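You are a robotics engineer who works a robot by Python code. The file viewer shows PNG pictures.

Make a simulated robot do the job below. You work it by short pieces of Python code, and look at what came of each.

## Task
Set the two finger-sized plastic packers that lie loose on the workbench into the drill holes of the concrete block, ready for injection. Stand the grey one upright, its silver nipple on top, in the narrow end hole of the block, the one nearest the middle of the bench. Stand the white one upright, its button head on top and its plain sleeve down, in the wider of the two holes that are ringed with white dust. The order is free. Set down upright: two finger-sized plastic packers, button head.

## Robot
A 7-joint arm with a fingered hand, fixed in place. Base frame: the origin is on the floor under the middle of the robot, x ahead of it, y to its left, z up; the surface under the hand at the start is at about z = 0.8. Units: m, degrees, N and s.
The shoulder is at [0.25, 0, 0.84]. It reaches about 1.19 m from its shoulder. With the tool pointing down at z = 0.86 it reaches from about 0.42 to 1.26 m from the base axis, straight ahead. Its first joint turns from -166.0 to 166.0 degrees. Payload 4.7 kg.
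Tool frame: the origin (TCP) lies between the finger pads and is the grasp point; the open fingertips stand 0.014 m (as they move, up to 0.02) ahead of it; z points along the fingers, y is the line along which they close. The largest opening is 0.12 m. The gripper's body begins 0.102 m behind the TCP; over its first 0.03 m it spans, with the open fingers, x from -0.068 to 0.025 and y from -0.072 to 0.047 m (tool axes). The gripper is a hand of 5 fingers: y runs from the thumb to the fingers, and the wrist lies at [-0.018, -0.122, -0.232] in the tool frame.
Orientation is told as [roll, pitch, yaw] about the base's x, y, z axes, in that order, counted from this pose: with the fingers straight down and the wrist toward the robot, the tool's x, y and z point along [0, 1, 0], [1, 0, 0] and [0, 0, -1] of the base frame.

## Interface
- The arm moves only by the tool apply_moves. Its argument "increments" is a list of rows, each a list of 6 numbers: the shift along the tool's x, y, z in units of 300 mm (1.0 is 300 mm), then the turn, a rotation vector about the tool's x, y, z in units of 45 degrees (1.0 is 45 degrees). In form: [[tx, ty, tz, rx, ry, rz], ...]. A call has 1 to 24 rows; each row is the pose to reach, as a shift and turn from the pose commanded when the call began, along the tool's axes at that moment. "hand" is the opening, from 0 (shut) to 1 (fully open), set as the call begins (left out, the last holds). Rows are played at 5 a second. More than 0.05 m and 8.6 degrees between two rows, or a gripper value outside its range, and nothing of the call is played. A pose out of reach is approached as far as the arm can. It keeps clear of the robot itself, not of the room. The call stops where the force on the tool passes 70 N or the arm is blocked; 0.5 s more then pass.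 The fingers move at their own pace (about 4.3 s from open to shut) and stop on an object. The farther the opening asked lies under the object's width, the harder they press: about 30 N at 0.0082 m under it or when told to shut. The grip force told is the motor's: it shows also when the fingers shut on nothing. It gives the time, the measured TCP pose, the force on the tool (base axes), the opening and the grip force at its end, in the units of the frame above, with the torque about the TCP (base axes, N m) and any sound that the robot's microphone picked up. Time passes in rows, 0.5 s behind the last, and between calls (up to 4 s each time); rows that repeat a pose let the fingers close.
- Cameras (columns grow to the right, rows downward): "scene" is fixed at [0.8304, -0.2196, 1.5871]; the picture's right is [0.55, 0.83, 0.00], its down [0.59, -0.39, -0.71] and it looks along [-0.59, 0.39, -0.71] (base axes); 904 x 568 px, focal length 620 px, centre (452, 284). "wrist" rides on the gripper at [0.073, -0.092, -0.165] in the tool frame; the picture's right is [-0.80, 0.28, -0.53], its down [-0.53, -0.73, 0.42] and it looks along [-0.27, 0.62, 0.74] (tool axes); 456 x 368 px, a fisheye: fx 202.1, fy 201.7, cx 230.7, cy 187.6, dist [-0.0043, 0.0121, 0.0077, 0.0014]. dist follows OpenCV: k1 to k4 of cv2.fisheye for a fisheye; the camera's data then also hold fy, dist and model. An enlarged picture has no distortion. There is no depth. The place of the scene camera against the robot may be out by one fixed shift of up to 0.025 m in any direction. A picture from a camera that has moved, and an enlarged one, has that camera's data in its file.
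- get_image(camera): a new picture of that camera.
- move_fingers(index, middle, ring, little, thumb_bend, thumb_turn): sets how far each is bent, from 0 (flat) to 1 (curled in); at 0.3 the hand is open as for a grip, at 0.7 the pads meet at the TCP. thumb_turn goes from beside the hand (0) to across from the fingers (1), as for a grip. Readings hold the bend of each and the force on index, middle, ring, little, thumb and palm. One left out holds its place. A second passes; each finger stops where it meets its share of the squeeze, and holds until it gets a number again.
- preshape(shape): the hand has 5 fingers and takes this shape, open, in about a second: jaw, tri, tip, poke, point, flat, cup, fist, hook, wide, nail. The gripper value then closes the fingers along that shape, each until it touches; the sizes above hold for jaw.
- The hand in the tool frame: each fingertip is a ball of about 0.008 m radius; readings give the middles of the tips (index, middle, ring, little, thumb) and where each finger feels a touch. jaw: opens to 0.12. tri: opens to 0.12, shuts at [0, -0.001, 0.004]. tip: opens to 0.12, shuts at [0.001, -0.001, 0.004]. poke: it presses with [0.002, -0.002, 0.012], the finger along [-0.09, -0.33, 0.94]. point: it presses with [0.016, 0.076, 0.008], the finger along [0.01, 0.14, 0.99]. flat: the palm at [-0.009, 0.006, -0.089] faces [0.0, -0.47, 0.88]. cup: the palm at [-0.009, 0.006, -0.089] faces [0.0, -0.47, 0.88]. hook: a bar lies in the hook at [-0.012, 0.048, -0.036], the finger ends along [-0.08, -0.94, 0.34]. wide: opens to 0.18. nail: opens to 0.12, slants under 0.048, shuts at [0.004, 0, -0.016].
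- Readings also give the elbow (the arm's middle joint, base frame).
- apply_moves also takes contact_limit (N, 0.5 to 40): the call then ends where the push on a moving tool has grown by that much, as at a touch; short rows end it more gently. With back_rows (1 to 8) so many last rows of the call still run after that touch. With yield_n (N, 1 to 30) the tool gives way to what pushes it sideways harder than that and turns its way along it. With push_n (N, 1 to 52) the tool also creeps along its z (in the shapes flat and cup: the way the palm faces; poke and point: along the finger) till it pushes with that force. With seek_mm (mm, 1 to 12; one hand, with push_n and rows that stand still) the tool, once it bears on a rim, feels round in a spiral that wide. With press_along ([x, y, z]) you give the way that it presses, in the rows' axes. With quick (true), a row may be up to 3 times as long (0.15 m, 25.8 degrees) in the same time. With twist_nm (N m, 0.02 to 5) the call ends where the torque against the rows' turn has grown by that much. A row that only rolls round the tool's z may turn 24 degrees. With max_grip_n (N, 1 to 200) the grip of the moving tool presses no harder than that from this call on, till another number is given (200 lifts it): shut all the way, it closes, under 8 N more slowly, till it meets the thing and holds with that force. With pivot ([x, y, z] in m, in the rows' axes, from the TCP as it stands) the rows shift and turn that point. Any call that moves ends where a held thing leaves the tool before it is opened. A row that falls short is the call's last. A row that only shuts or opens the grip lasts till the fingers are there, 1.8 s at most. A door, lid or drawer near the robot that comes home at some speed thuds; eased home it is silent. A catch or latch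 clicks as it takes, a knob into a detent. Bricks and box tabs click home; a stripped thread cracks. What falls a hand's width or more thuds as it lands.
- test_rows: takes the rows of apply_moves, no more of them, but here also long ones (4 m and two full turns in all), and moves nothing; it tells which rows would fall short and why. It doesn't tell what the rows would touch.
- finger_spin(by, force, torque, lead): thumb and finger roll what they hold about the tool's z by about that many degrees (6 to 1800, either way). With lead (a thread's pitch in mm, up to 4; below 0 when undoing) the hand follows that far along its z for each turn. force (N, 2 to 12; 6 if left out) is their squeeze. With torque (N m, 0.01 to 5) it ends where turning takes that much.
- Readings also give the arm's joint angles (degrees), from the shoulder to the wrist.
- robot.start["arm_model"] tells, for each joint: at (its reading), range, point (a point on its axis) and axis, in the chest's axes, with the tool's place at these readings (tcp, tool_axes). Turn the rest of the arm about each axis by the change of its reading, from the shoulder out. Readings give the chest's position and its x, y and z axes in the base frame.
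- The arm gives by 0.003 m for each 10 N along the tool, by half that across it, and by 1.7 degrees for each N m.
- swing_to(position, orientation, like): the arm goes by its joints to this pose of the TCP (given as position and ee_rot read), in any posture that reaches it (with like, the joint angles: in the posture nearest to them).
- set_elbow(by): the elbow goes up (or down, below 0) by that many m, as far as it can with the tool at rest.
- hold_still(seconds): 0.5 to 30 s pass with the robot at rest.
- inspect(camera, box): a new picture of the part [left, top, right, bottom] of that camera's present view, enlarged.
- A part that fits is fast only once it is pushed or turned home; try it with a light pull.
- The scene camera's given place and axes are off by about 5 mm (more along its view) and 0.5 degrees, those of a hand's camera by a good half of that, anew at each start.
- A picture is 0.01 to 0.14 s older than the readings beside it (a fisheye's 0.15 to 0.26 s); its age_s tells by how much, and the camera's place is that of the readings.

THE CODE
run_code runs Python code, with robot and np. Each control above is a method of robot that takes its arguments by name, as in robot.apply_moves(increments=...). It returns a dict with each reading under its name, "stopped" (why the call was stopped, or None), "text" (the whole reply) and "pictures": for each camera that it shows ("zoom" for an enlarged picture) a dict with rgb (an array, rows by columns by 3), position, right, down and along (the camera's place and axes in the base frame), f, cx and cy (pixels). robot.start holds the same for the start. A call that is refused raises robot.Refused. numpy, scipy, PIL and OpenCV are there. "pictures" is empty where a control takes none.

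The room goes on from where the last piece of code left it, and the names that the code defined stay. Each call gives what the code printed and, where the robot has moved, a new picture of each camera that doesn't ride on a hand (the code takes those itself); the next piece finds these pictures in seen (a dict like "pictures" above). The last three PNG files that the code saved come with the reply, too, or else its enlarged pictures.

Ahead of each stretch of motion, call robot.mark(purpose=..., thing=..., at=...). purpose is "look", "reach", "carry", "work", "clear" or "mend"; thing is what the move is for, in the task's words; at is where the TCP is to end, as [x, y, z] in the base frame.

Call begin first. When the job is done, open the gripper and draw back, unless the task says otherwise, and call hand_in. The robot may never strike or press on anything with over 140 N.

Request:
begin()

```text
The code runs in /workdir/runs/start0.
t: 0.0
position: [0.2874, 0.5888, 1.0727]
ee_rot: [0.1, 0.1, 0.0]
force: [0.3, -0.1, 0.1]
wrist_torque: [-0.02, 0.0, 0.01]
gripper_width: 0.1197
grip_force: 0.1
shape: jaw
bend: [0.3, 0.3, 0.3, 0.3, 0.3, 0.97]
finger forces: [0.0, 0.1, 0.0, 0.1, 0.0, 0.0]
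fingertips: [[0.0072, 0.0677, 0.0047], [-0.0128, 0.0683, 0.0046], [-0.0321, 0.0691, 0.0], [-0.051, 0.0668, -0.0226], [0.0, -0.069, 0.0028]]
joint angles: [-98.4, 9.7, 4.8, 81.2, -36.5, 90.5, 100.1]
elbow: [0.2308, 0.1429, 1.3051]
chest position: [0.2506, 0.0001, 0.8385]
chest axes: [[1.0, 0.0004, -0.0001], [-0.0004, 1.0, -0.0001], [0.0001, 0.0001, 1.0]]
at 0 s; pictures: scene
```

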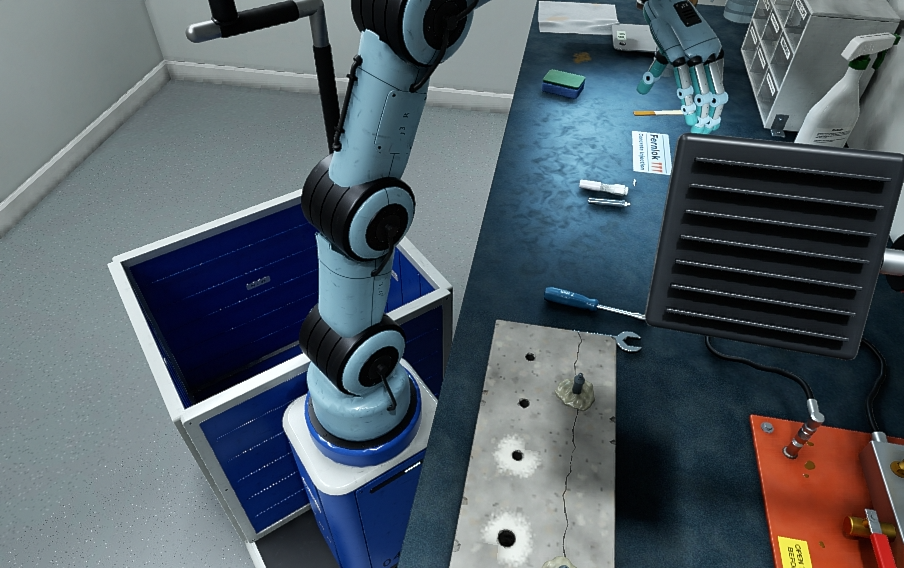

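```python
print(robot.start.keys())
print(robot.start['arm_model'])
for k,v in robot.start['pictures'].items():
    print(k,{a:b for a,b in v.items() if a!='rgb'})
from PIL import Image
r=robot.inspect(camera='scene',box=[560,160,660,225]); z1=r['pictures']['zoom']; Image.fromarray(z1['rgb']).save('z1.png')
print({a:b for a,b in z1.items() if a!='rgb'}, z1['rgb'].shape)
r=robot.inspect(camera='scene',box=[420,300,680,568]); z2=r['pictures']['zoom']; Image.fromarray(z2['rgb']).save('z2.png')
r=robot.get_image(camera='wrist'); w0=r['pictures']['wrist']; Image.fromarray(w0['rgb']).resize((912,736)).save('w0.png')
print({a:b for a,b in w0.items() if a!='rgb'})
```

```text
dict_keys(['stopped', 'text', 't', 'position', 'ee_rot', 'force', 'wrist_torque', 'gripper_width', 'grip_force', 'shape', 'bend', 'finger forces', 'fingertips', 'joint angles', 'elbow', 'chest position', 'chest axes', 'pictures', 'arm_model'])
{'at': [-98.45, 9.7, 4.77, 81.22, -36.53, 90.49, 100.14], 'range': [[-164.0, 164.0], [-84.0, 118.0], [-26.0, 95.0], [2.0, 147.0], [-164.0, 164.0], [-115.0, 115.0], [-172.0, 172.0]], 'point': [[0.0, -0.0001, -0.1599], [-0.0001, -0.0001, 0.0001], [-0.0061, 0.0405, 0.2404], [-0.0211, 0.1414, 0.4659], [-0.042, 0.2818, 0.4945], [-0.0849, 0.5712, 0.4654], [-0.0428, 0.5712, 0.4095]], 'axis': [[0.0001, 0.0001, -1.0], [-0.9892, -0.1469, -0.0001], [-0.9892, -0.1469, -0.0001], [-0.9892, -0.1469, -0.0001], [-0.1461, 0.9843, -0.0989], [-0.7861, -0.1763, -0.5924], [0.6018, 0.0004, -0.7986]], 'slides': [False, False, False, False, False, False, False], 'tcp': [0.0375, 0.5891, 0.2331], 'tool_axes': [[-0.0004, 1.0, 0.0002], [1.0, 0.0004, 0.0], [0.0, 0.0002, -1.0]]}
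scene {'position': array([ 0.8304, -0.2196,  1.5871]), 'right': array([0.5546, 0.8321, 0.    ]), 'down': array([ 0.5888, -0.3924, -0.7066]), 'along': array([-0.588 ,  0.3919, -0.7076]), 'f': 619.5, 'cx': 452.0, 'cy': 284.0, 'age_s': 0.049}
wrist {'position': array([0.1962, 0.6625, 1.2389]), 'right': array([ 0.2803, -0.8037,  0.5249]), 'down': array([-0.7321, -0.5326, -0.4246]), 'along': array([ 0.6209, -0.2653, -0.7377]), 'f': 202.1, 'cx': 230.7, 'cy': 187.6, 'fy': 201.7, 'dist': array([-0.0043,  0.0121,  0.0077,  0.0014]), 'model': 'fisheye', 'age_s': 0.194}
{'position': array([ 0.8304, -0.2196,  1.5871]), 'right': array([0.5546, 0.8321, 0.    ]), 'down': array([ 0.5888, -0.3924, -0.7066]), 'along': array([-0.588 ,  0.3919, -0.7076]), 'f': 5413.3, 'cx': -928.7, 'cy': 1083.6, 'age_s': 0.049} (568, 904, 3)
{'position': array([0.1962, 0.6625, 1.2389]), 'right': array([ 0.2803, -0.8037,  0.5249]), 'down': array([-0.7321, -0.5326, -0.4246]), 'along': array([ 0.6209, -0.2653, -0.7377]), 'f': 202.1, 'cx': 230.7, 'cy': 187.6, 'fy': 201.7, 'dist': array([-0.0043,  0.0121,  0.0077,  0.0014]), 'model': 'fisheye', 'age_s': 0.194}
at 0 s; pictures: z1.png, z2.png, w0.png
```

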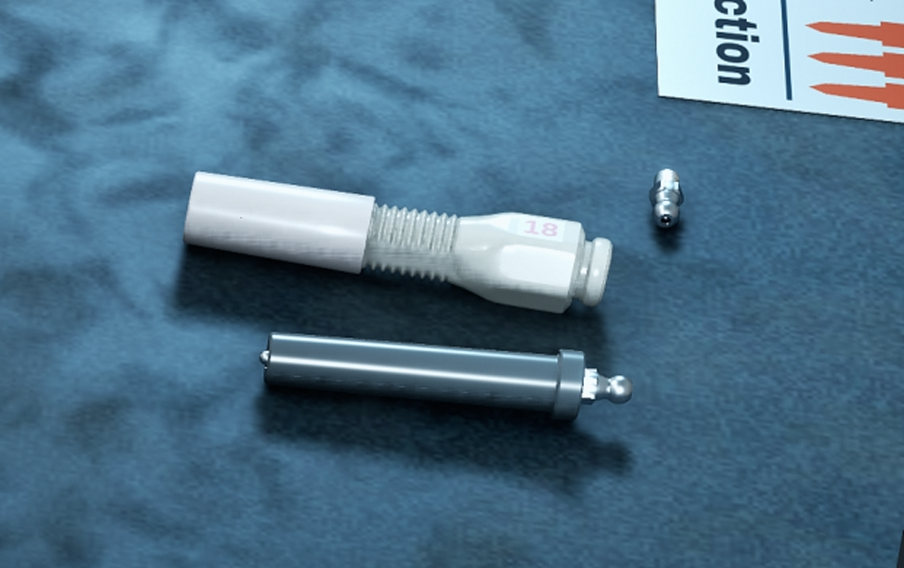

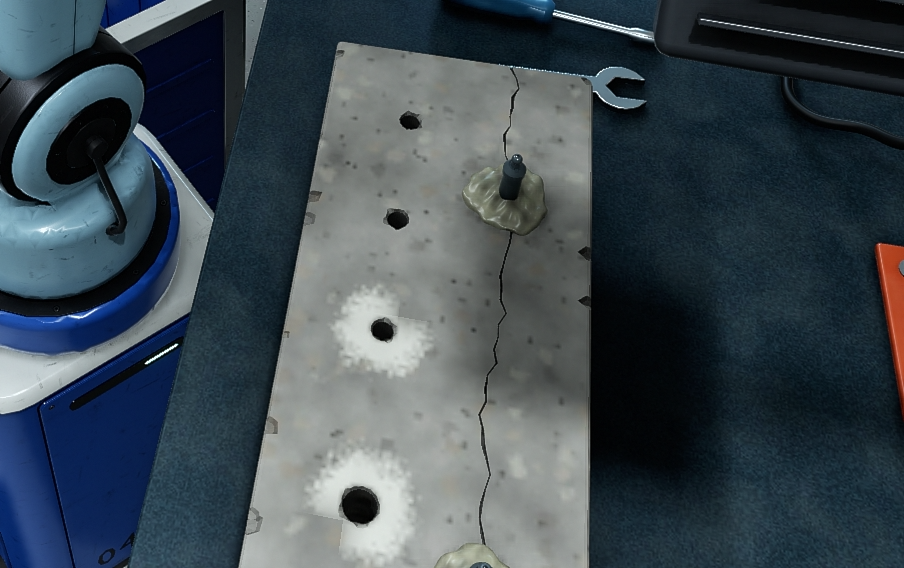

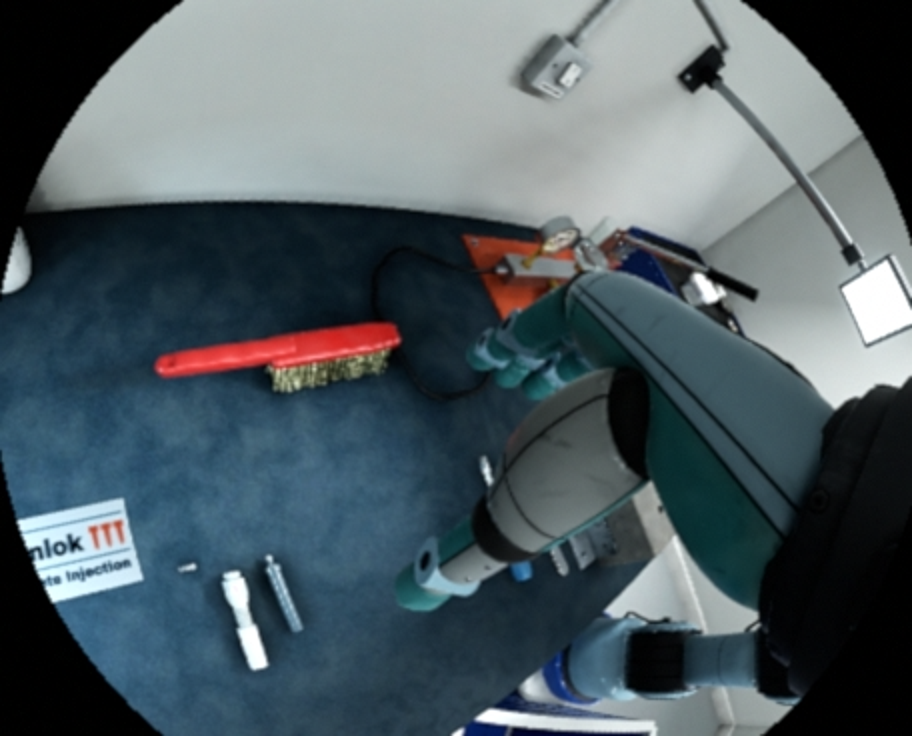

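```python
import cv2
from scipy.spatial.transform import Rotation as Rot
def ray(p,u,v):
    if p.get('model')=='fisheye':
        K=np.array([[p['f'],0,p['cx']],[0,p['fy'],p['cy']],[0,0,1]])
        x,y=cv2.fisheye.undistortPoints(np.array([[[u,v]]],float),K,np.array(p['dist']))[0,0]
    else:
        x,y=(u-p['cx'])/p['f'],(v-p['cy'])/p.get('fy',p['f'])
    d=x*np.array(p['right'])+y*np.array(p['down'])+np.array(p['along'])
    return np.array(p['position']),d/np.linalg.norm(d)
def onz(p,u,v,z):
    o,d=ray(p,u,v); return o+d*(z-o[2])/d[2]
def tri(*rays):
    A=np.zeros((3,3));b=np.zeros(3)
    for o,d in rays:
        M=np.eye(3)-np.outer(d,d);A+=M;b+=M@o
    x=np.linalg.solve(A,b)
    return x,[float(np.linalg.norm(np.cross(x-o,d))) for o,d in rays]
def proj(p,X):
    X=np.array(X)-p['position']; c=np.array([X@p['right'],X@p['down'],X@p['along']])
    if p.get('model')=='fisheye':
        K=np.array([[p['f'],0,p['cx']],[0,p['fy'],p['cy']],[0,0,1]])
        return cv2.fisheye.distortPoints(np.array([[c[:2]/c[2]]]),K,np.array(p['dist']))[0,0]
    return np.array([p['cx']+p['f']*c[0]/c[2],p['cy']+p.get('fy',p['f'])*c[1]/c[2]])
def zoom(cam,box,name):
    z=robot.inspect(camera=cam,box=box)['pictures']['zoom']; Image.fromarray(z['rgb']).save(name); return z
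np.set_printoptions(precision=4,suppress=True,linewidth=160)
wz1=zoom('wrist',[80,265,170,345],'wz1.png')
wz2=zoom('wrist',[230,220,350,320],'wz2.png')
wz3=zoom('wrist',[330,20,456,190],'wz3.png')
print(wz1['rgb'].shape,{a:b for a,b in wz1.items() if a!='rgb'})
```

```text
(456, 456, 3) {'position': array([0.1962, 0.6625, 1.2389]), 'right': array([ 0.2803, -0.8037,  0.5249]), 'down': array([-0.7321, -0.5326, -0.4246]), 'along': array([ 0.6209, -0.2653, -0.7377]), 'f': 511.1, 'cx': 622.8, 'cy': -204.9, 'age_s': 0.194}
at 0 s; pictures: wz1.png, wz2.png, wz3.png
```

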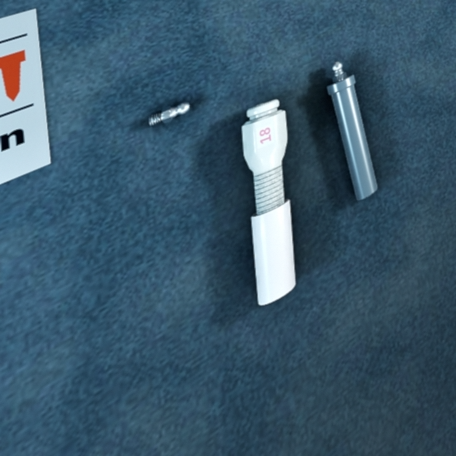

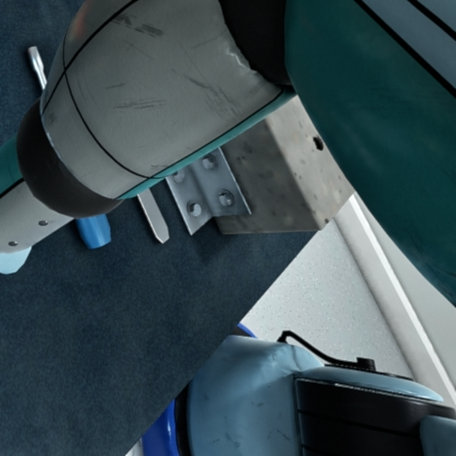

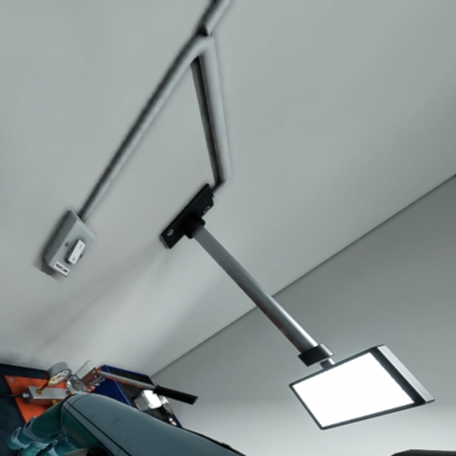

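```python
S=robot.start['pictures']['scene']
def T(n,*a):
    x,e=tri(*[ray(*i) for i in a]); print(n,x,np.round(e,4)); return x
T('grey ball',(z1,620,389),(wz1,338,67))
T('grey end',(z1,266,361),(wz1,368,194))
T('white button',(z1,603,272),(wz1,262,104))
T('white end',(z1,191,209),(wz1,277,297))
T('loose ball',(z1,667,215),(wz1,184,107))
T('card corner',(z1,659,96),(wz1,50,164))
T('block corner',(z2,338,42),(wz2,319,231))
T('hole1',(z2,410,121),(wz2,319,143))
T('screwdriver end',(S,545,292),(wz2,97,246))
for uv in [(682,134),(646,322),(856,358),(904,155)]:
  for uv2 in [(289,385),(322,430),(434,400),(382,345)]:
    x,e=tri(ray(S,*uv),ray(wz3,*uv2))
    if e[0]<.015: print(uv,uv2,x,e)
for z in (0.8,):
  for uv in [(539,0),(398,568),(452,345)]: print(onz(S,*uv,z))
```

```text
grey ball [0.2143 0.6245 0.8261] [0.0083 0.0083]
grey end [0.1597 0.5688 0.8207] [0.0097 0.0097]
white button [0.1829 0.6511 0.8283] [0.0092 0.0092]
white end [0.109  0.59   0.8236] [0.0094 0.0094]
loose ball [0.1701 0.6859 0.8231] [0.0088 0.0088]
card corner [0.1325 0.7216 0.8213] [0.0086 0.0086]
block corner [0.3778 0.1691 0.9142] [0.0098 0.0098]
hole1 [0.4581 0.1664 0.9166] [0.0087 0.0087]
screwdriver end [0.3099 0.3294 0.8236] [0.0095 0.0095]
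(682, 134) (322, 430) [0.5173 0.2548 1.2671] [0.000347125131612729, 0.00034712513161272825]
(682, 134) (434, 400) [0.6272 0.0973 1.3765] [0.0049193142368250025, 0.004919314236825097]
(646, 322) (322, 430) [0.6797 0.04   1.281 ] [0.004796059813856736, 0.004796059813856551]
(646, 322) (434, 400) [ 0.7512 -0.0702  1.4169] [0.009334556053379335, 0.009334556053379314]
(856, 358) (289, 385) [0.7711 0.1118 1.2896] [0.0016239081319572523, 0.0016239081319574424]
(904, 155) (382, 345) [0.7224 0.1582 1.3884] [0.0025507004980955665, 0.002550700498095501]
[-0.7699  1.1932  0.8   ]
[ 0.5508 -0.1132  0.8   ]
[0.2936 0.1382 0.8   ]
at 0 s; pictures: none, as the robot has not moved
```

```python
R0=np.array([[0,1,0],[1,0,0],[0,0,-1]],float).T
def Rof(e): return Rot.from_euler('xyz',e,degrees=True).as_matrix()@R0
def eof(R): return Rot.from_matrix(R@R0.T).as_euler('xyz',degrees=True)
st=robot.start
Rs=Rof(st['ee_rot']); ps=np.array(st['position'])
zh=zoom('scene',[620,40,760,140],'zh.png')
im=zh['rgb'].copy()
for t in st['fingertips']:
    X=ps+Rs@np.array(t); uv=proj(zh,X); print(X,uv); cv2.circle(im,tuple(int(a) for a in uv),4,(255,0,0),-1)
Image.fromarray(im).save('zh.png')
wl=zoom('wrist',[405,110,456,180],'wl.png')
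wf=zoom('wrist',[170,150,330,320],'wf.png')
im=wf['rgb'].copy()
for t in st['fingertips']:
    X=ps+Rs@np.array(t); uv=proj(wf,X); print(X,uv); cv2.circle(im,tuple(int(a) for a in uv),3,(255,0,0),-1)
Image.fromarray(im).resize((912,912)).save('wf.png')
```

```text
[0.3551 0.596  1.0679] [611.2436 537.5276]
[0.3557 0.576  1.068 ] [564.3461 560.1838]
[0.3565 0.5567 1.0725] [523.7443 568.2888]
[0.3542 0.5378 1.0951] [492.982  511.3219]
[0.2184 0.5888 1.07  ] [224.9277 332.2416]
[0.3551 0.596  1.0679] [183.8226  73.8241]
[0.3557 0.576  1.068 ] [211.8005  91.876 ]
[0.3565 0.5567 1.0725] [242.685  105.2114]
[0.3542 0.5378 1.0951] [294.7883 110.0483]
[0.2184 0.5888 1.07  ] [105.8205 347.386 ]
at 0 s; pictures: zh.png, wl.png, wf.png
```

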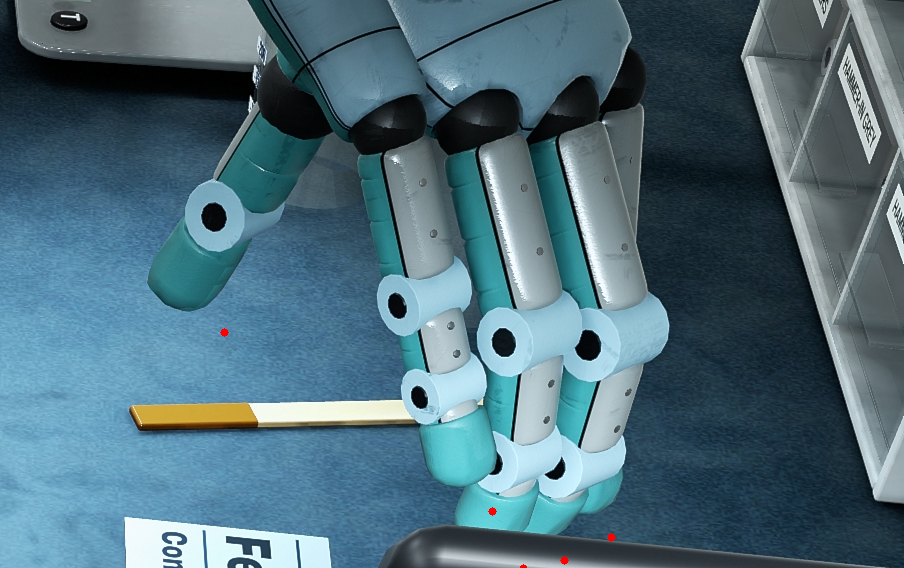

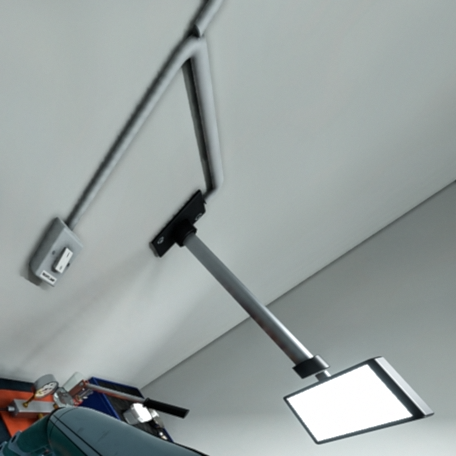

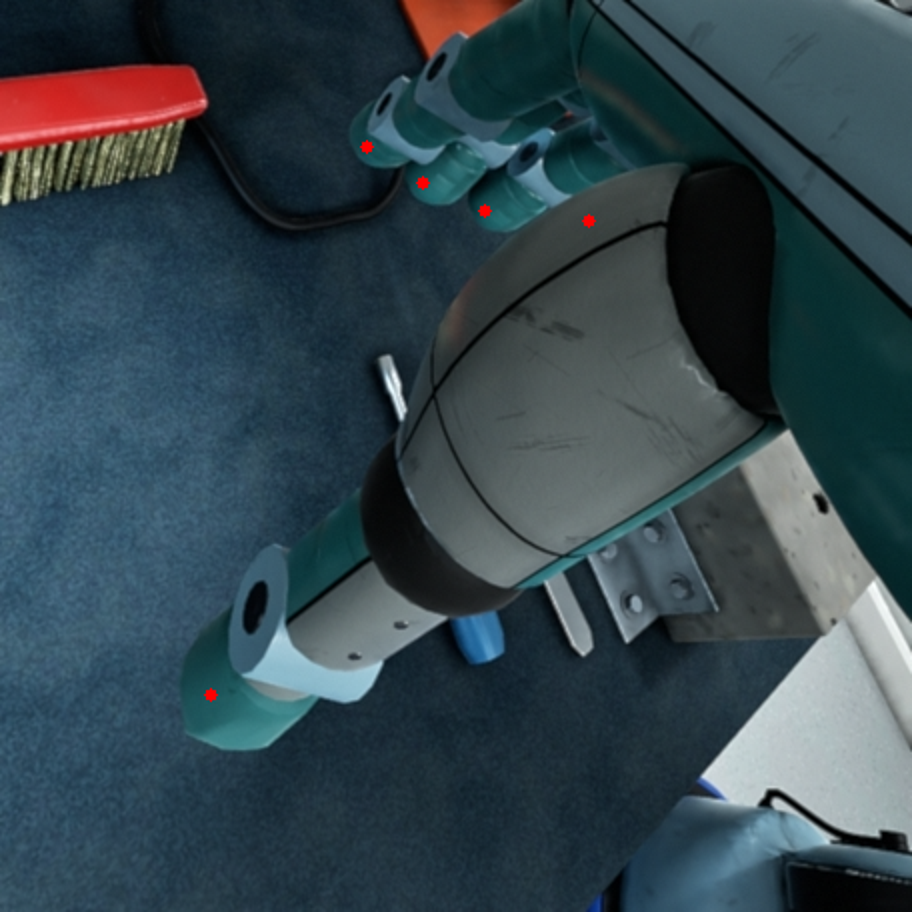

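```python
from scipy.optimize import least_squares
pairs=[((z1,620,389),(wz1,338,67)),((z1,266,361),(wz1,368,194)),((z1,603,272),(wz1,262,104)),((z1,191,209),(wz1,277,297)),((z1,667,215),(wz1,184,107)),((z1,659,96),(wz1,50,164)),((z2,338,42),(wz2,319,231)),((z2,410,121),(wz2,319,143))]
known=[((zh,181,282),ps+Rs@np.array(st['fingertips'][4])),((zh,458,460),ps+Rs@np.array(st['fingertips'][3]))]
def adj(p,x):
    q=dict(p); Rr=Rot.from_rotvec(x[3:6]).as_matrix()
    q['position']=p['position']+x[:3]
    for k in('right','down','along'): q[k]=Rr@p[k]
    return q
def res(x):
    r=[]
    for a,b in pairs:
        o1,d1=ray(adj(a[0],x),*a[1:]);o2,d2=ray(*b); n=np.cross(d1,d2);n/=np.linalg.norm(n); r.append((o1-o2)@n/0.003)
    for a,X in known:
        o,d=ray(adj(a[0],x),*a[1:]); r+=list(np.cross(X-o,d)/0.002)
    r+=list(x[:3]/0.015)+list(x[3:]/0.007)
    return r
sol=least_squares(res,np.zeros(6)); xs=sol.x; print(xs,np.round(sol.fun,2))
for a,b in pairs: T('',(adj(a[0],xs),)+a[1:],b)
zA=zoom('scene',[490,335,570,420],'zA.png')
zB=zoom('scene',[470,440,550,560],'zB.png')
Image.fromarray(wl['rgb'][320:456,260:456]).resize((980,680),Image.BICUBIC).save('wl2.png')
```

```text
[ 0.006   0.0087 -0.0131  0.0026 -0.0058 -0.0018] [-0.03  0.22  0.48 -0.3   0.26  0.04  0.41  0.19 -0.11  0.1   0.29  0.34 -0.39 -0.95  0.4   0.58 -0.88  0.37 -0.83 -0.26]
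 [0.2217 0.6284 0.8142] [0. 0.]
 [0.1669 0.5721 0.8106] [0.0003 0.0003]
 [0.1896 0.6559 0.8155] [0.0007 0.0007]
 [0.1156 0.5939 0.8137] [0.0005 0.0005]
 [0.1761 0.6919 0.8092] [0.0004 0.0004]
 [0.1374 0.729  0.8063] [0.0001 0.0001]
 [0.3863 0.1712 0.9099] [0.0006 0.0006]
 [0.467  0.1675 0.913 ] [0.0003 0.0003]
at 0 s; pictures: zA.png, zB.png, wl2.png
```

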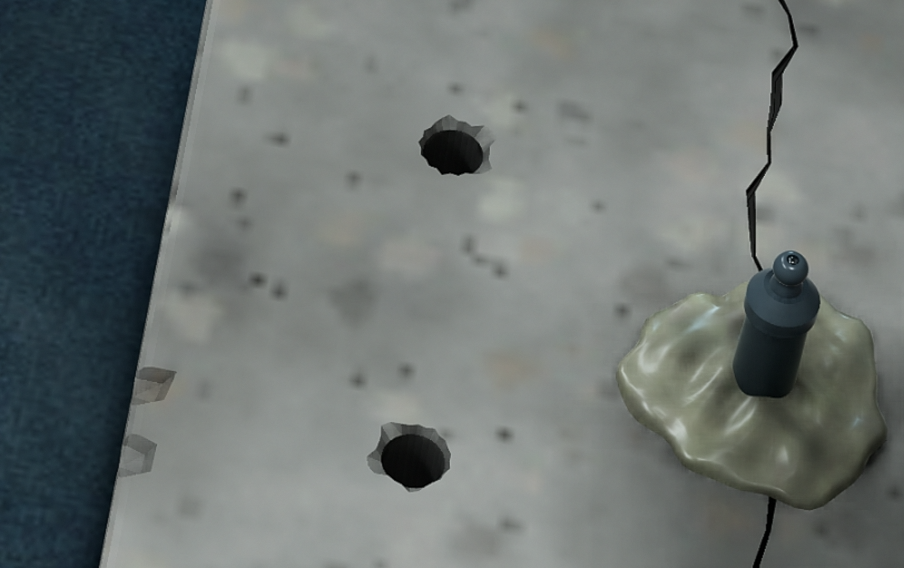

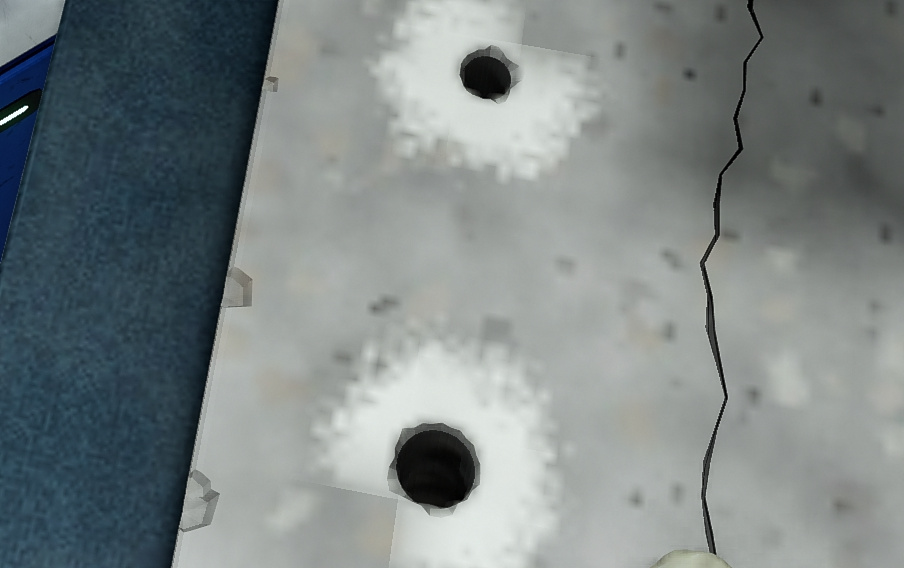

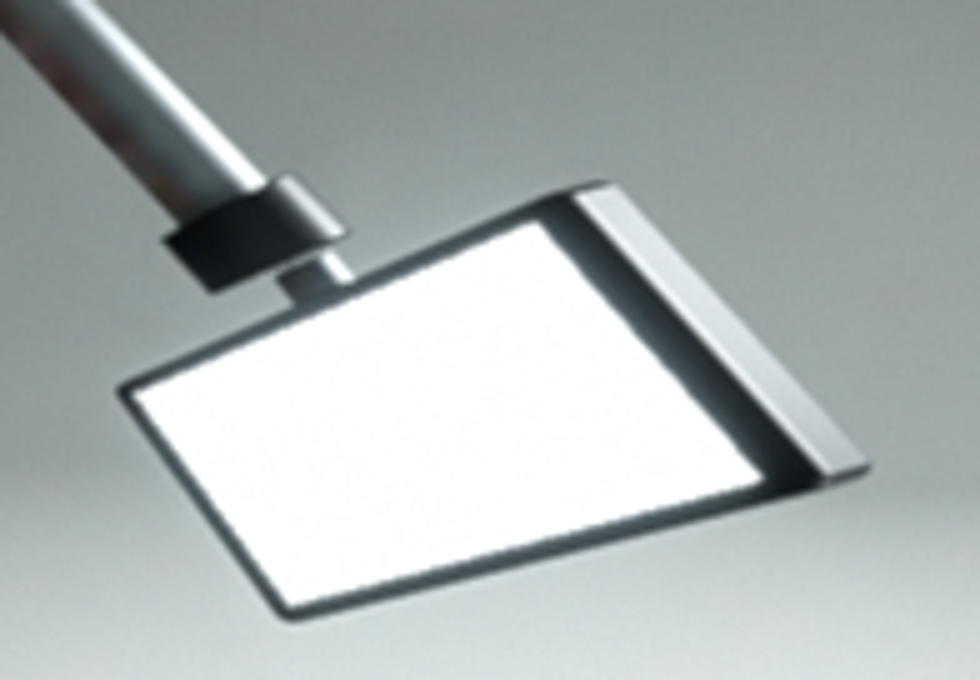

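```python
A=lambda p:adj(p,xs)
zt=0.91
for n,p,u,v,hw in [('h1',zA,453,150,30),('h2',zA,415,460,35),('h3',zB,487,76,25),('h4',zB,435,469,40)]:
    c=onz(A(p),u,v,zt); print(n,c,np.linalg.norm(onz(A(p),u-hw,v,zt)-onz(A(p),u+hw,v,zt)))
print('port base',onz(A(zA),765,375,zt+.008),'port2',onz(A(z2),478,580,zt))
for uv in [(338,42),(592,78),(589,567),(241,567)]: print('blk',onz(A(z2),*uv,zt))
L=lambda u,v:(wl,260+u/5,320+v/5)
T('lamp a',(A(S),682,134),L(868,468)); T('lamp b',(A(S),646,322),L(285,620)); T('lamp c',(A(S),856,358),L(117,390)); T('lamp d',(A(S),915,155),L(608,183))
T('lamp stem',(A(S),893,262),L(315,275))
# sizes
d=np.linalg.norm(np.array([0.19,0.6,0.81])-A(z1)['position']); dep=(np.array([0.19,0.6,0.81])-A(z1)['position'])@A(z1)['along']; print(dep/z1['f']*np.array([58,70,76,92]))
am=robot.start['arm_model']; CP=np.array(st['chest position']); CA=np.array(st['chest axes']).T
q0=np.array(am['at']); PT=np.array(am['point']); AX=np.array(am['axis']); AX/=np.linalg.norm(AX,axis=1)[:,None]; RG=np.array(am['range'])
def fk(q):
    R=np.eye(3);t=np.zeros(3);pts=[]
    for i in range(7):
        pts.append(CP+CA@(R@PT[i]+t))
        Ri=Rot.from_rotvec(AX[i]*np.radians(q[i]-q0[i])).as_matrix()
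        t=t+R@(PT[i]-Ri@PT[i]); R=R@Ri
    return CP+CA@(R@np.array(am['tcp'])+t),CA@R@np.array(am['tool_axes']).T,np.array(pts)
print(fk(q0))
```

```text
h1 [0.4656 0.1687 0.91  ] 0.012149453858940295
h2 [0.5195 0.116  0.91  ] 0.013288023788977976
h3 [0.5723 0.0633 0.91  ] 0.01251845399542658
h4 [ 0.6434 -0.0073  0.91  ] 0.018133330738798727
port base [0.5452 0.1797 0.918 ] port2 [0.7039 0.0191 0.91  ]
blk [0.3858 0.1709 0.91  ]
blk [0.5034 0.2915 0.91  ]
blk [0.7294 0.0685 0.91  ]
blk [ 0.6347 -0.0736  0.91  ]
lamp a [0.6535 0.0701 1.3849] [0.0002 0.0002]
lamp b [0.6916 0.0341 1.2821] [0. 0.]
lamp c [0.7815 0.1033 1.2912] [0.0032 0.0032]
lamp d [0.744  0.135  1.3955] [0.002 0.002]
lamp stem [0.7655 0.1291 1.3423] [0.0001 0.0001]
[0.0133 0.016  0.0174 0.0211]
(array([0.2879, 0.5892, 1.0715]), array([[-0.0008,  1.    , -0.0001],
       [ 1.    ,  0.0008,  0.0001],
       [ 0.0001, -0.0001, -1.    ]]), array([[ 0.2506, -0.    ,  0.6786],
       [ 0.2505, -0.    ,  0.8386],
       [ 0.2445,  0.0406,  1.0789],
       [ 0.2295,  0.1415,  1.3044],
       [ 0.2085,  0.2819,  1.333 ],
       [ 0.1655,  0.5713,  1.3039],
       [ 0.2076,  0.5713,  1.2479]]))
at 0 s; pictures: none, as the robot has not moved
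```

```python
DN=np.array([0,0,-1.]);UP=-DN
def hv(deg): return np.array([np.cos(np.radians(deg)),np.sin(np.radians(deg)),0])
def Rtilt(hdeg,th):
    # tool z leans by th from straight down toward heading h; +x is up/forward
    h=hv(hdeg);t=np.radians(th); z=DN*np.cos(t)+h*np.sin(t); x=h*np.cos(t)+UP*np.sin(t)
    return np.array([x,np.cross(z,x),z]).T
def ik(p,R,qi):
    def f(q):
        pp,RR,_=fk(q); return np.r_[(pp-p)*1000,Rot.from_matrix(RR@R.T).as_rotvec()*300,(q-qi)*0.02]
    s=least_squares(f,np.clip(qi,RG[:,0]+.1,RG[:,1]-.1),bounds=(RG[:,0],RG[:,1]),max_nfev=60)
    return s.x,np.linalg.norm(s.fun[:6])
pg=np.array([0.205,0.611,0.82])
for th in (20,30,40):
    q=q0.copy()
    from scipy.spatial.transform import Slerp
    Rg=Rtilt(-134,th); sl=Slerp([0,1],Rot.from_matrix([Rs,Rg]))
    for s in np.linspace(0,1,8): q,e=ik(ps+(pg-ps)*s,sl(s).as_matrix(),q)
    print('pick',th,q.round(),round(e,1),fk(q)[2][5])
    qp=q
    if th==30:
      for hn,ph in (('h1',np.array([0.466,0.169,0.95])),('h4',np.array([0.643,-0.007,0.96]))):
        for hd in (-194,-164,-134,-104,-74,-44,-224,-254,-284,-314):
            q=qp.copy();em=0
            for s in np.linspace(0,1,10):
                q,e=ik(pg+(ph-pg)*s+UP*.1*np.sin(np.pi*s),Rtilt(-134+(hd+134)*s,th-90*s),q);em=max(em,e)
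            P=fk(q)[2]
            print(hn,hd,q.round(),round(e,1),round(em,1),'wrist',P[5].round(2),'elb',P[3].round(2))
```

```text
pick 20 [-80.  11.  27.  88.  50.  59. -78.] 0.0 [0.3599 0.5952 1.0322]
pick 30 [-78.  15.  26.  84.  51.  67. -74.] 0.0 [0.3845 0.6206 1.0122]
h1 -194 [-90. -67.  32. 141. -71.  60.  24.] 0.0 0.0 wrist [0.25 0.1  1.08] elb [ 0.25 -0.33  1.16]
h1 -164 [   2.  -79.   37.  139.   67.   58. -155.] 0.0 0.0 wrist [ 0.31 -0.    1.08] elb [-0.12  0.01  1.09]
h1 -134 [  15.  -84.   71.  111.   64.   98. -172.] 11.9 11.9 wrist [ 0.42 -0.05  1.09] elb [0.   0.07 1.11]
h1 -104 [   4.  -84.   95.   82.   60.  115. -172.] 46.8 46.8 wrist [ 0.53 -0.02  1.11] elb [0.1  0.01 1.1 ]
h1 -74 [ -16.  -73.   95.   72.   53.  115. -172.] 127.3 127.3 wrist [0.57 0.09 1.13] elb [ 0.15 -0.03  1.12]
h1 -44 [ -34.  -67.   95.   66.   45.  115. -172.] 218.7 218.7 wrist [0.55 0.2  1.14] elb [ 0.19 -0.04  1.13]
h1 -224 [-92. -44.  32. 133. -67.  83.  49.] 0.0 0.0 wrist [0.24 0.21 1.08] elb [ 0.26 -0.18  1.26]
h1 -254 [-82. -27.  30. 122. -56.  95.  61.] 0.0 0.0 wrist [0.3  0.32 1.08] elb [ 0.24 -0.05  1.3 ]
h1 -284 [-70. -15.  28. 112. -44. 105.  71.] 0.0 0.0 wrist [0.39 0.39 1.08] elb [0.26 0.03 1.3 ]
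h1 -314 [-56.  -7.  28. 105. -31. 115.  82.] 0.0 0.0 wrist [0.51 0.39 1.08] elb [0.3  0.08 1.29]
h4 -194 [  24.  -60.   47.  124.   77.   47. -169.] 0.0 0.0 wrist [ 0.43 -0.08  1.09] elb [0.05 0.09 1.21]
h4 -164 [  36.  -74.   89.   86.   66.   89. -172.] 0.0 0.0 wrist [ 0.49 -0.18  1.09] elb [0.14 0.08 1.13]
h4 -134 [  30.  -57.   95.   59.   59.  111. -172.] 51.7 51.7 wrist [ 0.61 -0.21  1.13] elb [0.23 0.01 1.14]
h4 -104 [  18.  -47.   95.   47.   53.  115. -172.] 133.9 133.9 wrist [ 0.69 -0.14  1.14] elb [ 0.28 -0.01  1.14]
h4 -74 [   5.  -42.   92.   46.   45.  115. -172.] 245.3 245.3 wrist [ 0.73 -0.04  1.15] elb [ 0.3  -0.    1.14]
h4 -44 [ -10.  -19.   55.   71.   29.  115. -172.] 352.8 352.8 wrist [0.76 0.09 1.16] elb [0.34 0.02 1.24]
h4 -224 [-13. -74.  59. 119. -54.  18. -12.] 0.0 0.0 wrist [0.42 0.04 1.09] elb [ 0.   -0.06  1.15]
h4 -254 [-33. -40.  36. 124. -79.  58.  41.] 0.0 0.0 wrist [0.47 0.14 1.09] elb [ 0.14 -0.07  1.27]
h4 -284 [-33. -20.  30. 115. -67.  82.  53.] 0.0 0.0 wrist [0.57 0.21 1.09] elb [0.25 0.   1.3 ]
h4 -314 [-26.  -5.  26. 103. -54.  99.  62.] 0.0 0.0 wrist [0.69 0.22 1.09] elb [0.34 0.05 1.29]
pick 40 [-76.  20.  25.  81.  54.  76. -71.] 0.0 [0.4063 0.6432 0.9865]
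at 0 s; pictures: none, as the robot has not moved
```

```python
robot.mark(purpose='reach',thing='white packer',at=[0.176,0.645,0.82])
r=robot.preshape(shape='tip'); print(r['text'])
zh2=zoom('scene',[610,20,770,140],'zh2.png')
wf2=zoom('wrist',[170,150,330,320],'wf2.png')
wstart=robot.get_image(camera='wrist')['pictures']['wrist']
wz1b=zoom('wrist',[90,270,160,340],'wz1b.png')
rstart=r
```

```text
t: 0.9
position: [0.2877, 0.5887, 1.0727]
ee_rot: [0.1, 0.1, 0.0]
force: [0.9, 0.3, 0.1]
wrist_torque: [-0.02, 0.03, -0.01]
gripper_width: 0.1159
grip_force: 0.1
shape: tip
bend: [0.32, 0.9, 0.94, 0.93, 0.31, 0.97]
finger forces: [0.0, 0.0, 0.0, 0.0, 0.0, 0.0]
fingertips: [[-0.0001, 0.0634, 0.0057], [-0.0108, -0.005, -0.0506], [-0.03, -0.0083, -0.064], [-0.0439, -0.0108, -0.0677], [-0.0004, -0.0687, 0.0021]]
joint angles: [-98.5, 9.7, 4.8, 81.2, -36.5, 90.5, 100.1]
elbow: [0.2308, 0.1429, 1.3051]
chest position: [0.2506, -0.0, 0.8385]
chest axes: [[1.0, -0.0001, -0.0001], [0.0001, 1.0, -0.0001], [0.0001, 0.0001, 1.0]]
at 1 s; pictures: scene, zh2.png, wf2.png, wz1b.png
```

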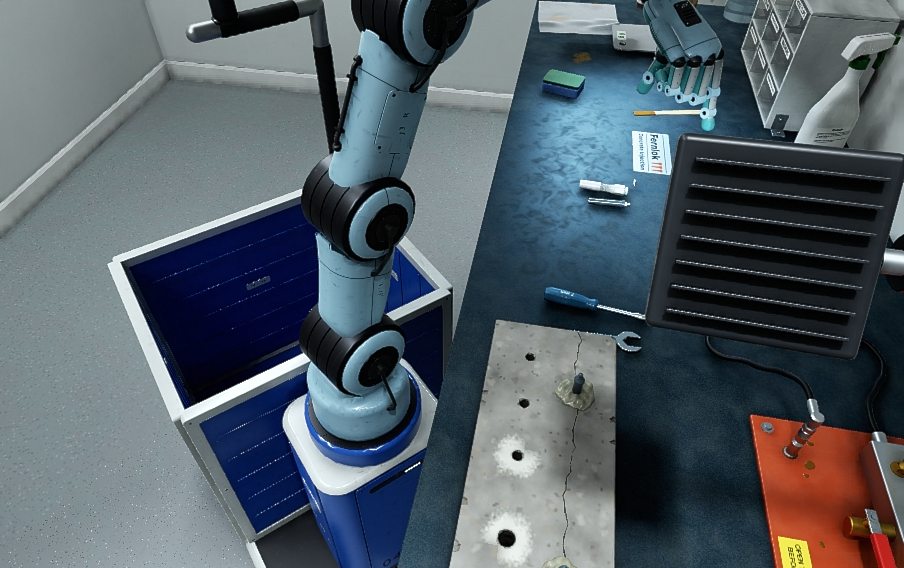

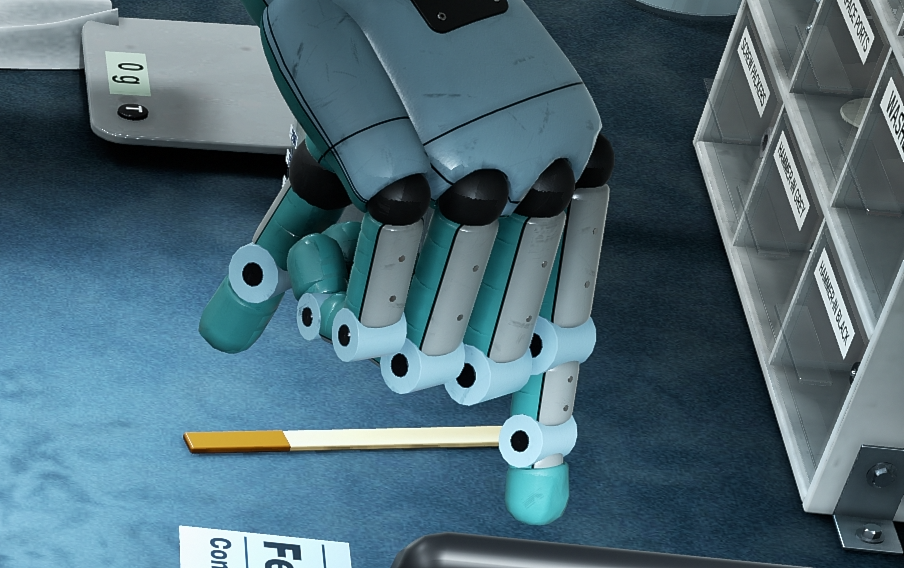

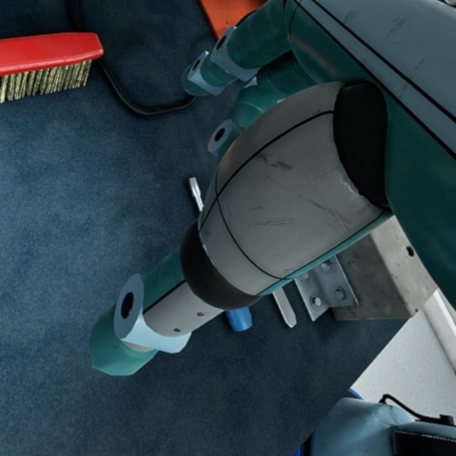

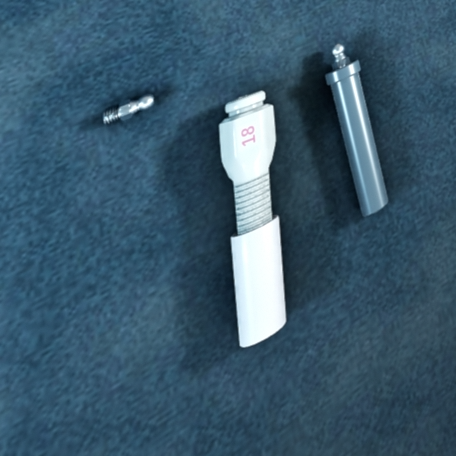

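```python
for n,u,v,x in [('little',343,334,-.062),('ring',398,371,-.044),('middle',465,375,-.024),('littleDIP',307,317,-.055),('idxDIP',520,440,-.009)]:
    o,d=ray(A(zh2),u,v); o=Rs.T@(o-ps); d=Rs.T@d; P=o+d*(x-o[0])/d[0]
    print(n,P,[round(P[0]*np.sin(np.radians(t))-(P[2]+.011)*np.cos(np.radians(t)),4) for t in (20,25,30,35,40)])
print(proj(A(zh2),ps+Rs@np.array(r['fingertips'][0])),proj(A(zh2),ps+Rs@np.array(r['fingertips'][4])))
cmd=[np.array(r['position']),Rof(r['ee_rot'])]
def rows_of(poses):
    p0,Rc=cmd
    return [list(map(float,np.r_[Rc.T@(p-p0)/0.3,np.degrees(Rot.from_matrix(Rc.T@R).as_rotvec())/45])) for p,R in poses]
def ease(n,a=0.25):
    t=(np.arange(n)+.5)/n; v=np.minimum(1,np.minimum(t,1-t)/a+0.15); return np.cumsum(v)/v.sum()
def line(p,R,n):
    sl=Slerp([0,1],Rot.from_matrix([cmd[1],R])); return [(cmd[0]+(np.array(p)-cmd[0])*s,sl(min(s,1)).as_matrix()) for s in ease(n)]
def steps(poses):
    P=[tuple(cmd)]+list(poses)
    return max(np.linalg.norm(a[0]-b[0]) for a,b in zip(P,P[1:])),max(np.degrees(Rot.from_matrix(a[1].T@b[1]).magnitude()) for a,b in zip(P,P[1:]))
last=r
def go(poses,**k):
    global last
    r=robot.apply_moves(increments=rows_of(poses),**k); last=r
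    if r['stopped'] or 'push_n' in k or 'yield_n' in k: cmd[:]=[np.array(r['position']),Rof(r['ee_rot'])]
    else: cmd[:]=[np.array(poses[-1][0]),poses[-1][1]]
    print(r['text'].split('elbow')[0]); print('stopped:',r['stopped'],'| aim',poses[-1][0],eof(poses[-1][1]))
    return r
def simq(poses,q=None,show=3):
    q=np.array(last['joint angles']) if q is None else q
    for i,(p,R) in enumerate(poses):
        q,e=ik(p,R,q)
        if i%show==0 or i==len(poses)-1: P=fk(q)[2]; print(i,q.round(),round(e,1),'tcp',p.round(3),'wrist',P[5].round(2),'elb',P[3].round(2))
    return q
Rw=Rtilt(-140,30)
pre=np.array([0.176,0.645,0.92])
path=line(pre,Rw,22); print(steps(path)); simq(path)
print(robot.test_rows(increments=rows_of(path))['text'])
print('bottle',onz(A(S),820,150,0.85),onz(w0,10,140,0.805),'drawers',onz(A(S),765,128,0.805),'brush',onz(w0,80,183,0.81),onz(w0,198,170,.81))
```

```text
little [-0.062   0.0223 -0.0543] [np.float64(0.0195), np.float64(0.0131), np.float64(0.0065), np.float64(-0.0001), np.float64(-0.0067)]
ring [-0.044   0.033  -0.0412] [np.float64(0.0134), np.float64(0.0088), np.float64(0.0042), np.float64(-0.0005), np.float64(-0.0051)]
middle [-0.024   0.0437 -0.0387] [np.float64(0.0178), np.float64(0.015), np.float64(0.012), np.float64(0.0089), np.float64(0.0058)]
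littleDIP [-0.055   0.0024 -0.0493] [np.float64(0.0172), np.float64(0.0115), np.float64(0.0057), np.float64(-0.0002), np.float64(-0.006)]
idxDIP [-0.009   0.0603 -0.019 ] [np.float64(0.0045), np.float64(0.0035), np.float64(0.0025), np.float64(0.0014), np.float64(0.0004)]
[523.4476 504.53  ] [228.2591 328.7055]
(np.float64(0.010938637162336446), np.float64(7.302480120840307))
0 [-98.   9.   5.  82. -36.  89.  99.] 0.0 tcp [0.286 0.589 1.071] wrist [0.17 0.57 1.3 ] elb [0.23 0.14 1.31]
3 [-98.   5.   6.  87. -34.  78.  90.] 0.0 tcp [0.275 0.595 1.055] wrist [0.18 0.54 1.29] elb [0.24 0.11 1.31]
6 [-95.   1.   8.  93. -25.  60.  71.] 0.0 tcp [0.257 0.604 1.03 ] wrist [0.21 0.51 1.27] elb [0.24 0.08 1.32]
9 [-90.  -1.   9.  96.  -8.  46.  41.] 0.0 tcp [0.238 0.614 1.005] wrist [0.25 0.51 1.24] elb [0.25 0.08 1.32]
12 [-85.   1.  12.  96.  19.  42.   2.] 0.0 tcp [0.219 0.623 0.979] wrist [0.3  0.52 1.21] elb [0.26 0.1  1.31]
15 [-82.   5.  15.  92.  40.  50. -32.] 0.0 tcp [0.201 0.632 0.954] wrist [0.33 0.56 1.17] elb [0.27 0.15 1.29]
18 [-81.  12.  16.  86.  49.  62. -53.] 0.0 tcp [0.184 0.641 0.931] wrist [0.35 0.61 1.13] elb [0.28 0.2  1.27]
21 [-81.  16.  17.  82.  51.  68. -60.] 0.0 tcp [0.176 0.645 0.92 ] wrist [0.36 0.64 1.11] elb [0.29 0.23 1.26]
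every row is in reach
fingertips at the last pose, as now bent (base frame): [[0.133, 0.693, 0.915], [0.206, 0.664, 0.959], [0.226, 0.676, 0.96], [0.237, 0.682, 0.957], [0.22, 0.592, 0.918]]
bottle [0.339  1.0598 0.85  ] [0.3067 1.0688 0.805 ] drawers [0.1815 1.1144 0.805 ] brush [0.3323 0.836  0.81  ] [0.5452 0.6152 0.81  ]
at 1 s; pictures: scene
```

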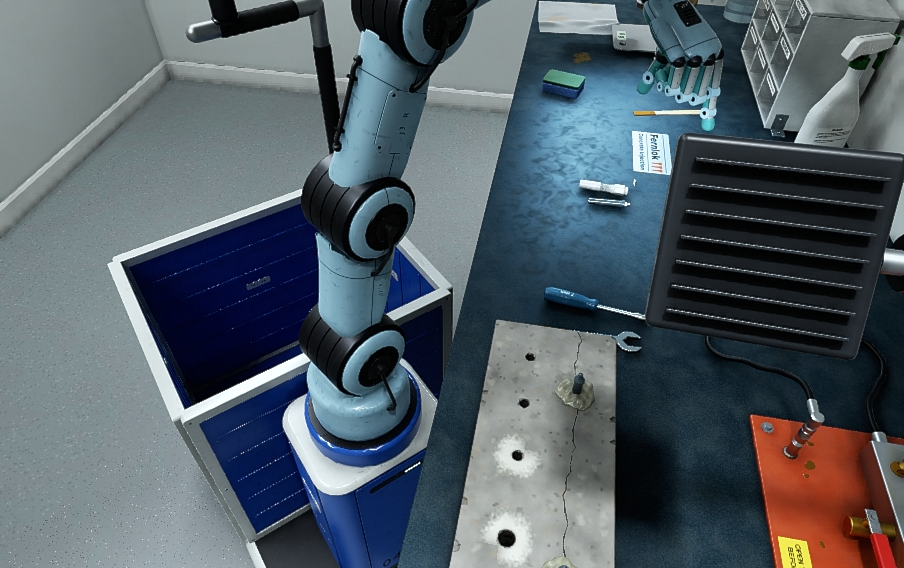

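```python
TH=35
Rw=Rtilt(-140,TH)
pre=np.array([0.177,0.645,0.885])
r=go(line(pre,Rw,23),hand=0.28)
r1=r
w1=robot.get_image(camera='wrist')['pictures']['wrist']; Image.fromarray(w1['rgb']).resize((912,736),Image.BICUBIC).save('w1.png')
def wzoom(X,half,name,scale=2):
    w=robot.get_image(camera='wrist')['pictures']['wrist']; u,v=proj(w,X)
    z=robot.inspect(camera='wrist',box=[int(u-half),int(v-half),int(u+half),int(v+half)])['pictures']['zoom']
    Image.fromarray(z['rgb']).resize((456*scale,456*scale),Image.BICUBIC).save(name); return z
def szoom(X,half,name):
    u,v=proj(A(S),X); return zoom('scene',[int(max(0,u-half*1.59)),int(max(0,v-half)),int(min(904,u+half*1.59)),int(min(568,v+half))],name)
w1z=wzoom([0.17,0.625,0.815],60,'w1z.png')
s1z=szoom([0.177,0.645,0.86],50,'s1z.png')
```

```text
t: 6.2
position: [0.1783, 0.6453, 0.8854]
ee_rot: [34.9, 0.1, 130.2]
force: [-0.1, 0.1, -1.4]
wrist_torque: [0.01, 0.03, 0.01]
gripper_width: 0.0312
grip_force: 0.0
shape: tip
bend: [0.58, 0.93, 0.95, 0.96, 0.59, 1.0]
finger forces: [0.0, 0.1, 0.1, 0.0, 0.0, 0.0]
fingertips: [[0.0009, 0.0252, 0.0053], [-0.0104, -0.0042, -0.0559], [-0.0285, -0.0073, -0.0664], [-0.0434, -0.0102, -0.073], [0.0006, -0.0262, 0.0038]]
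joint angles: [-79.6, 18.4, 19.1, 81.6, 53.4, 69.8, -62.3]

stopped: None | aim [0.177 0.645 0.885] [ 35.   0. 130.]
at 6 s; pictures: scene, w1.png, w1z.png, s1z.png
```

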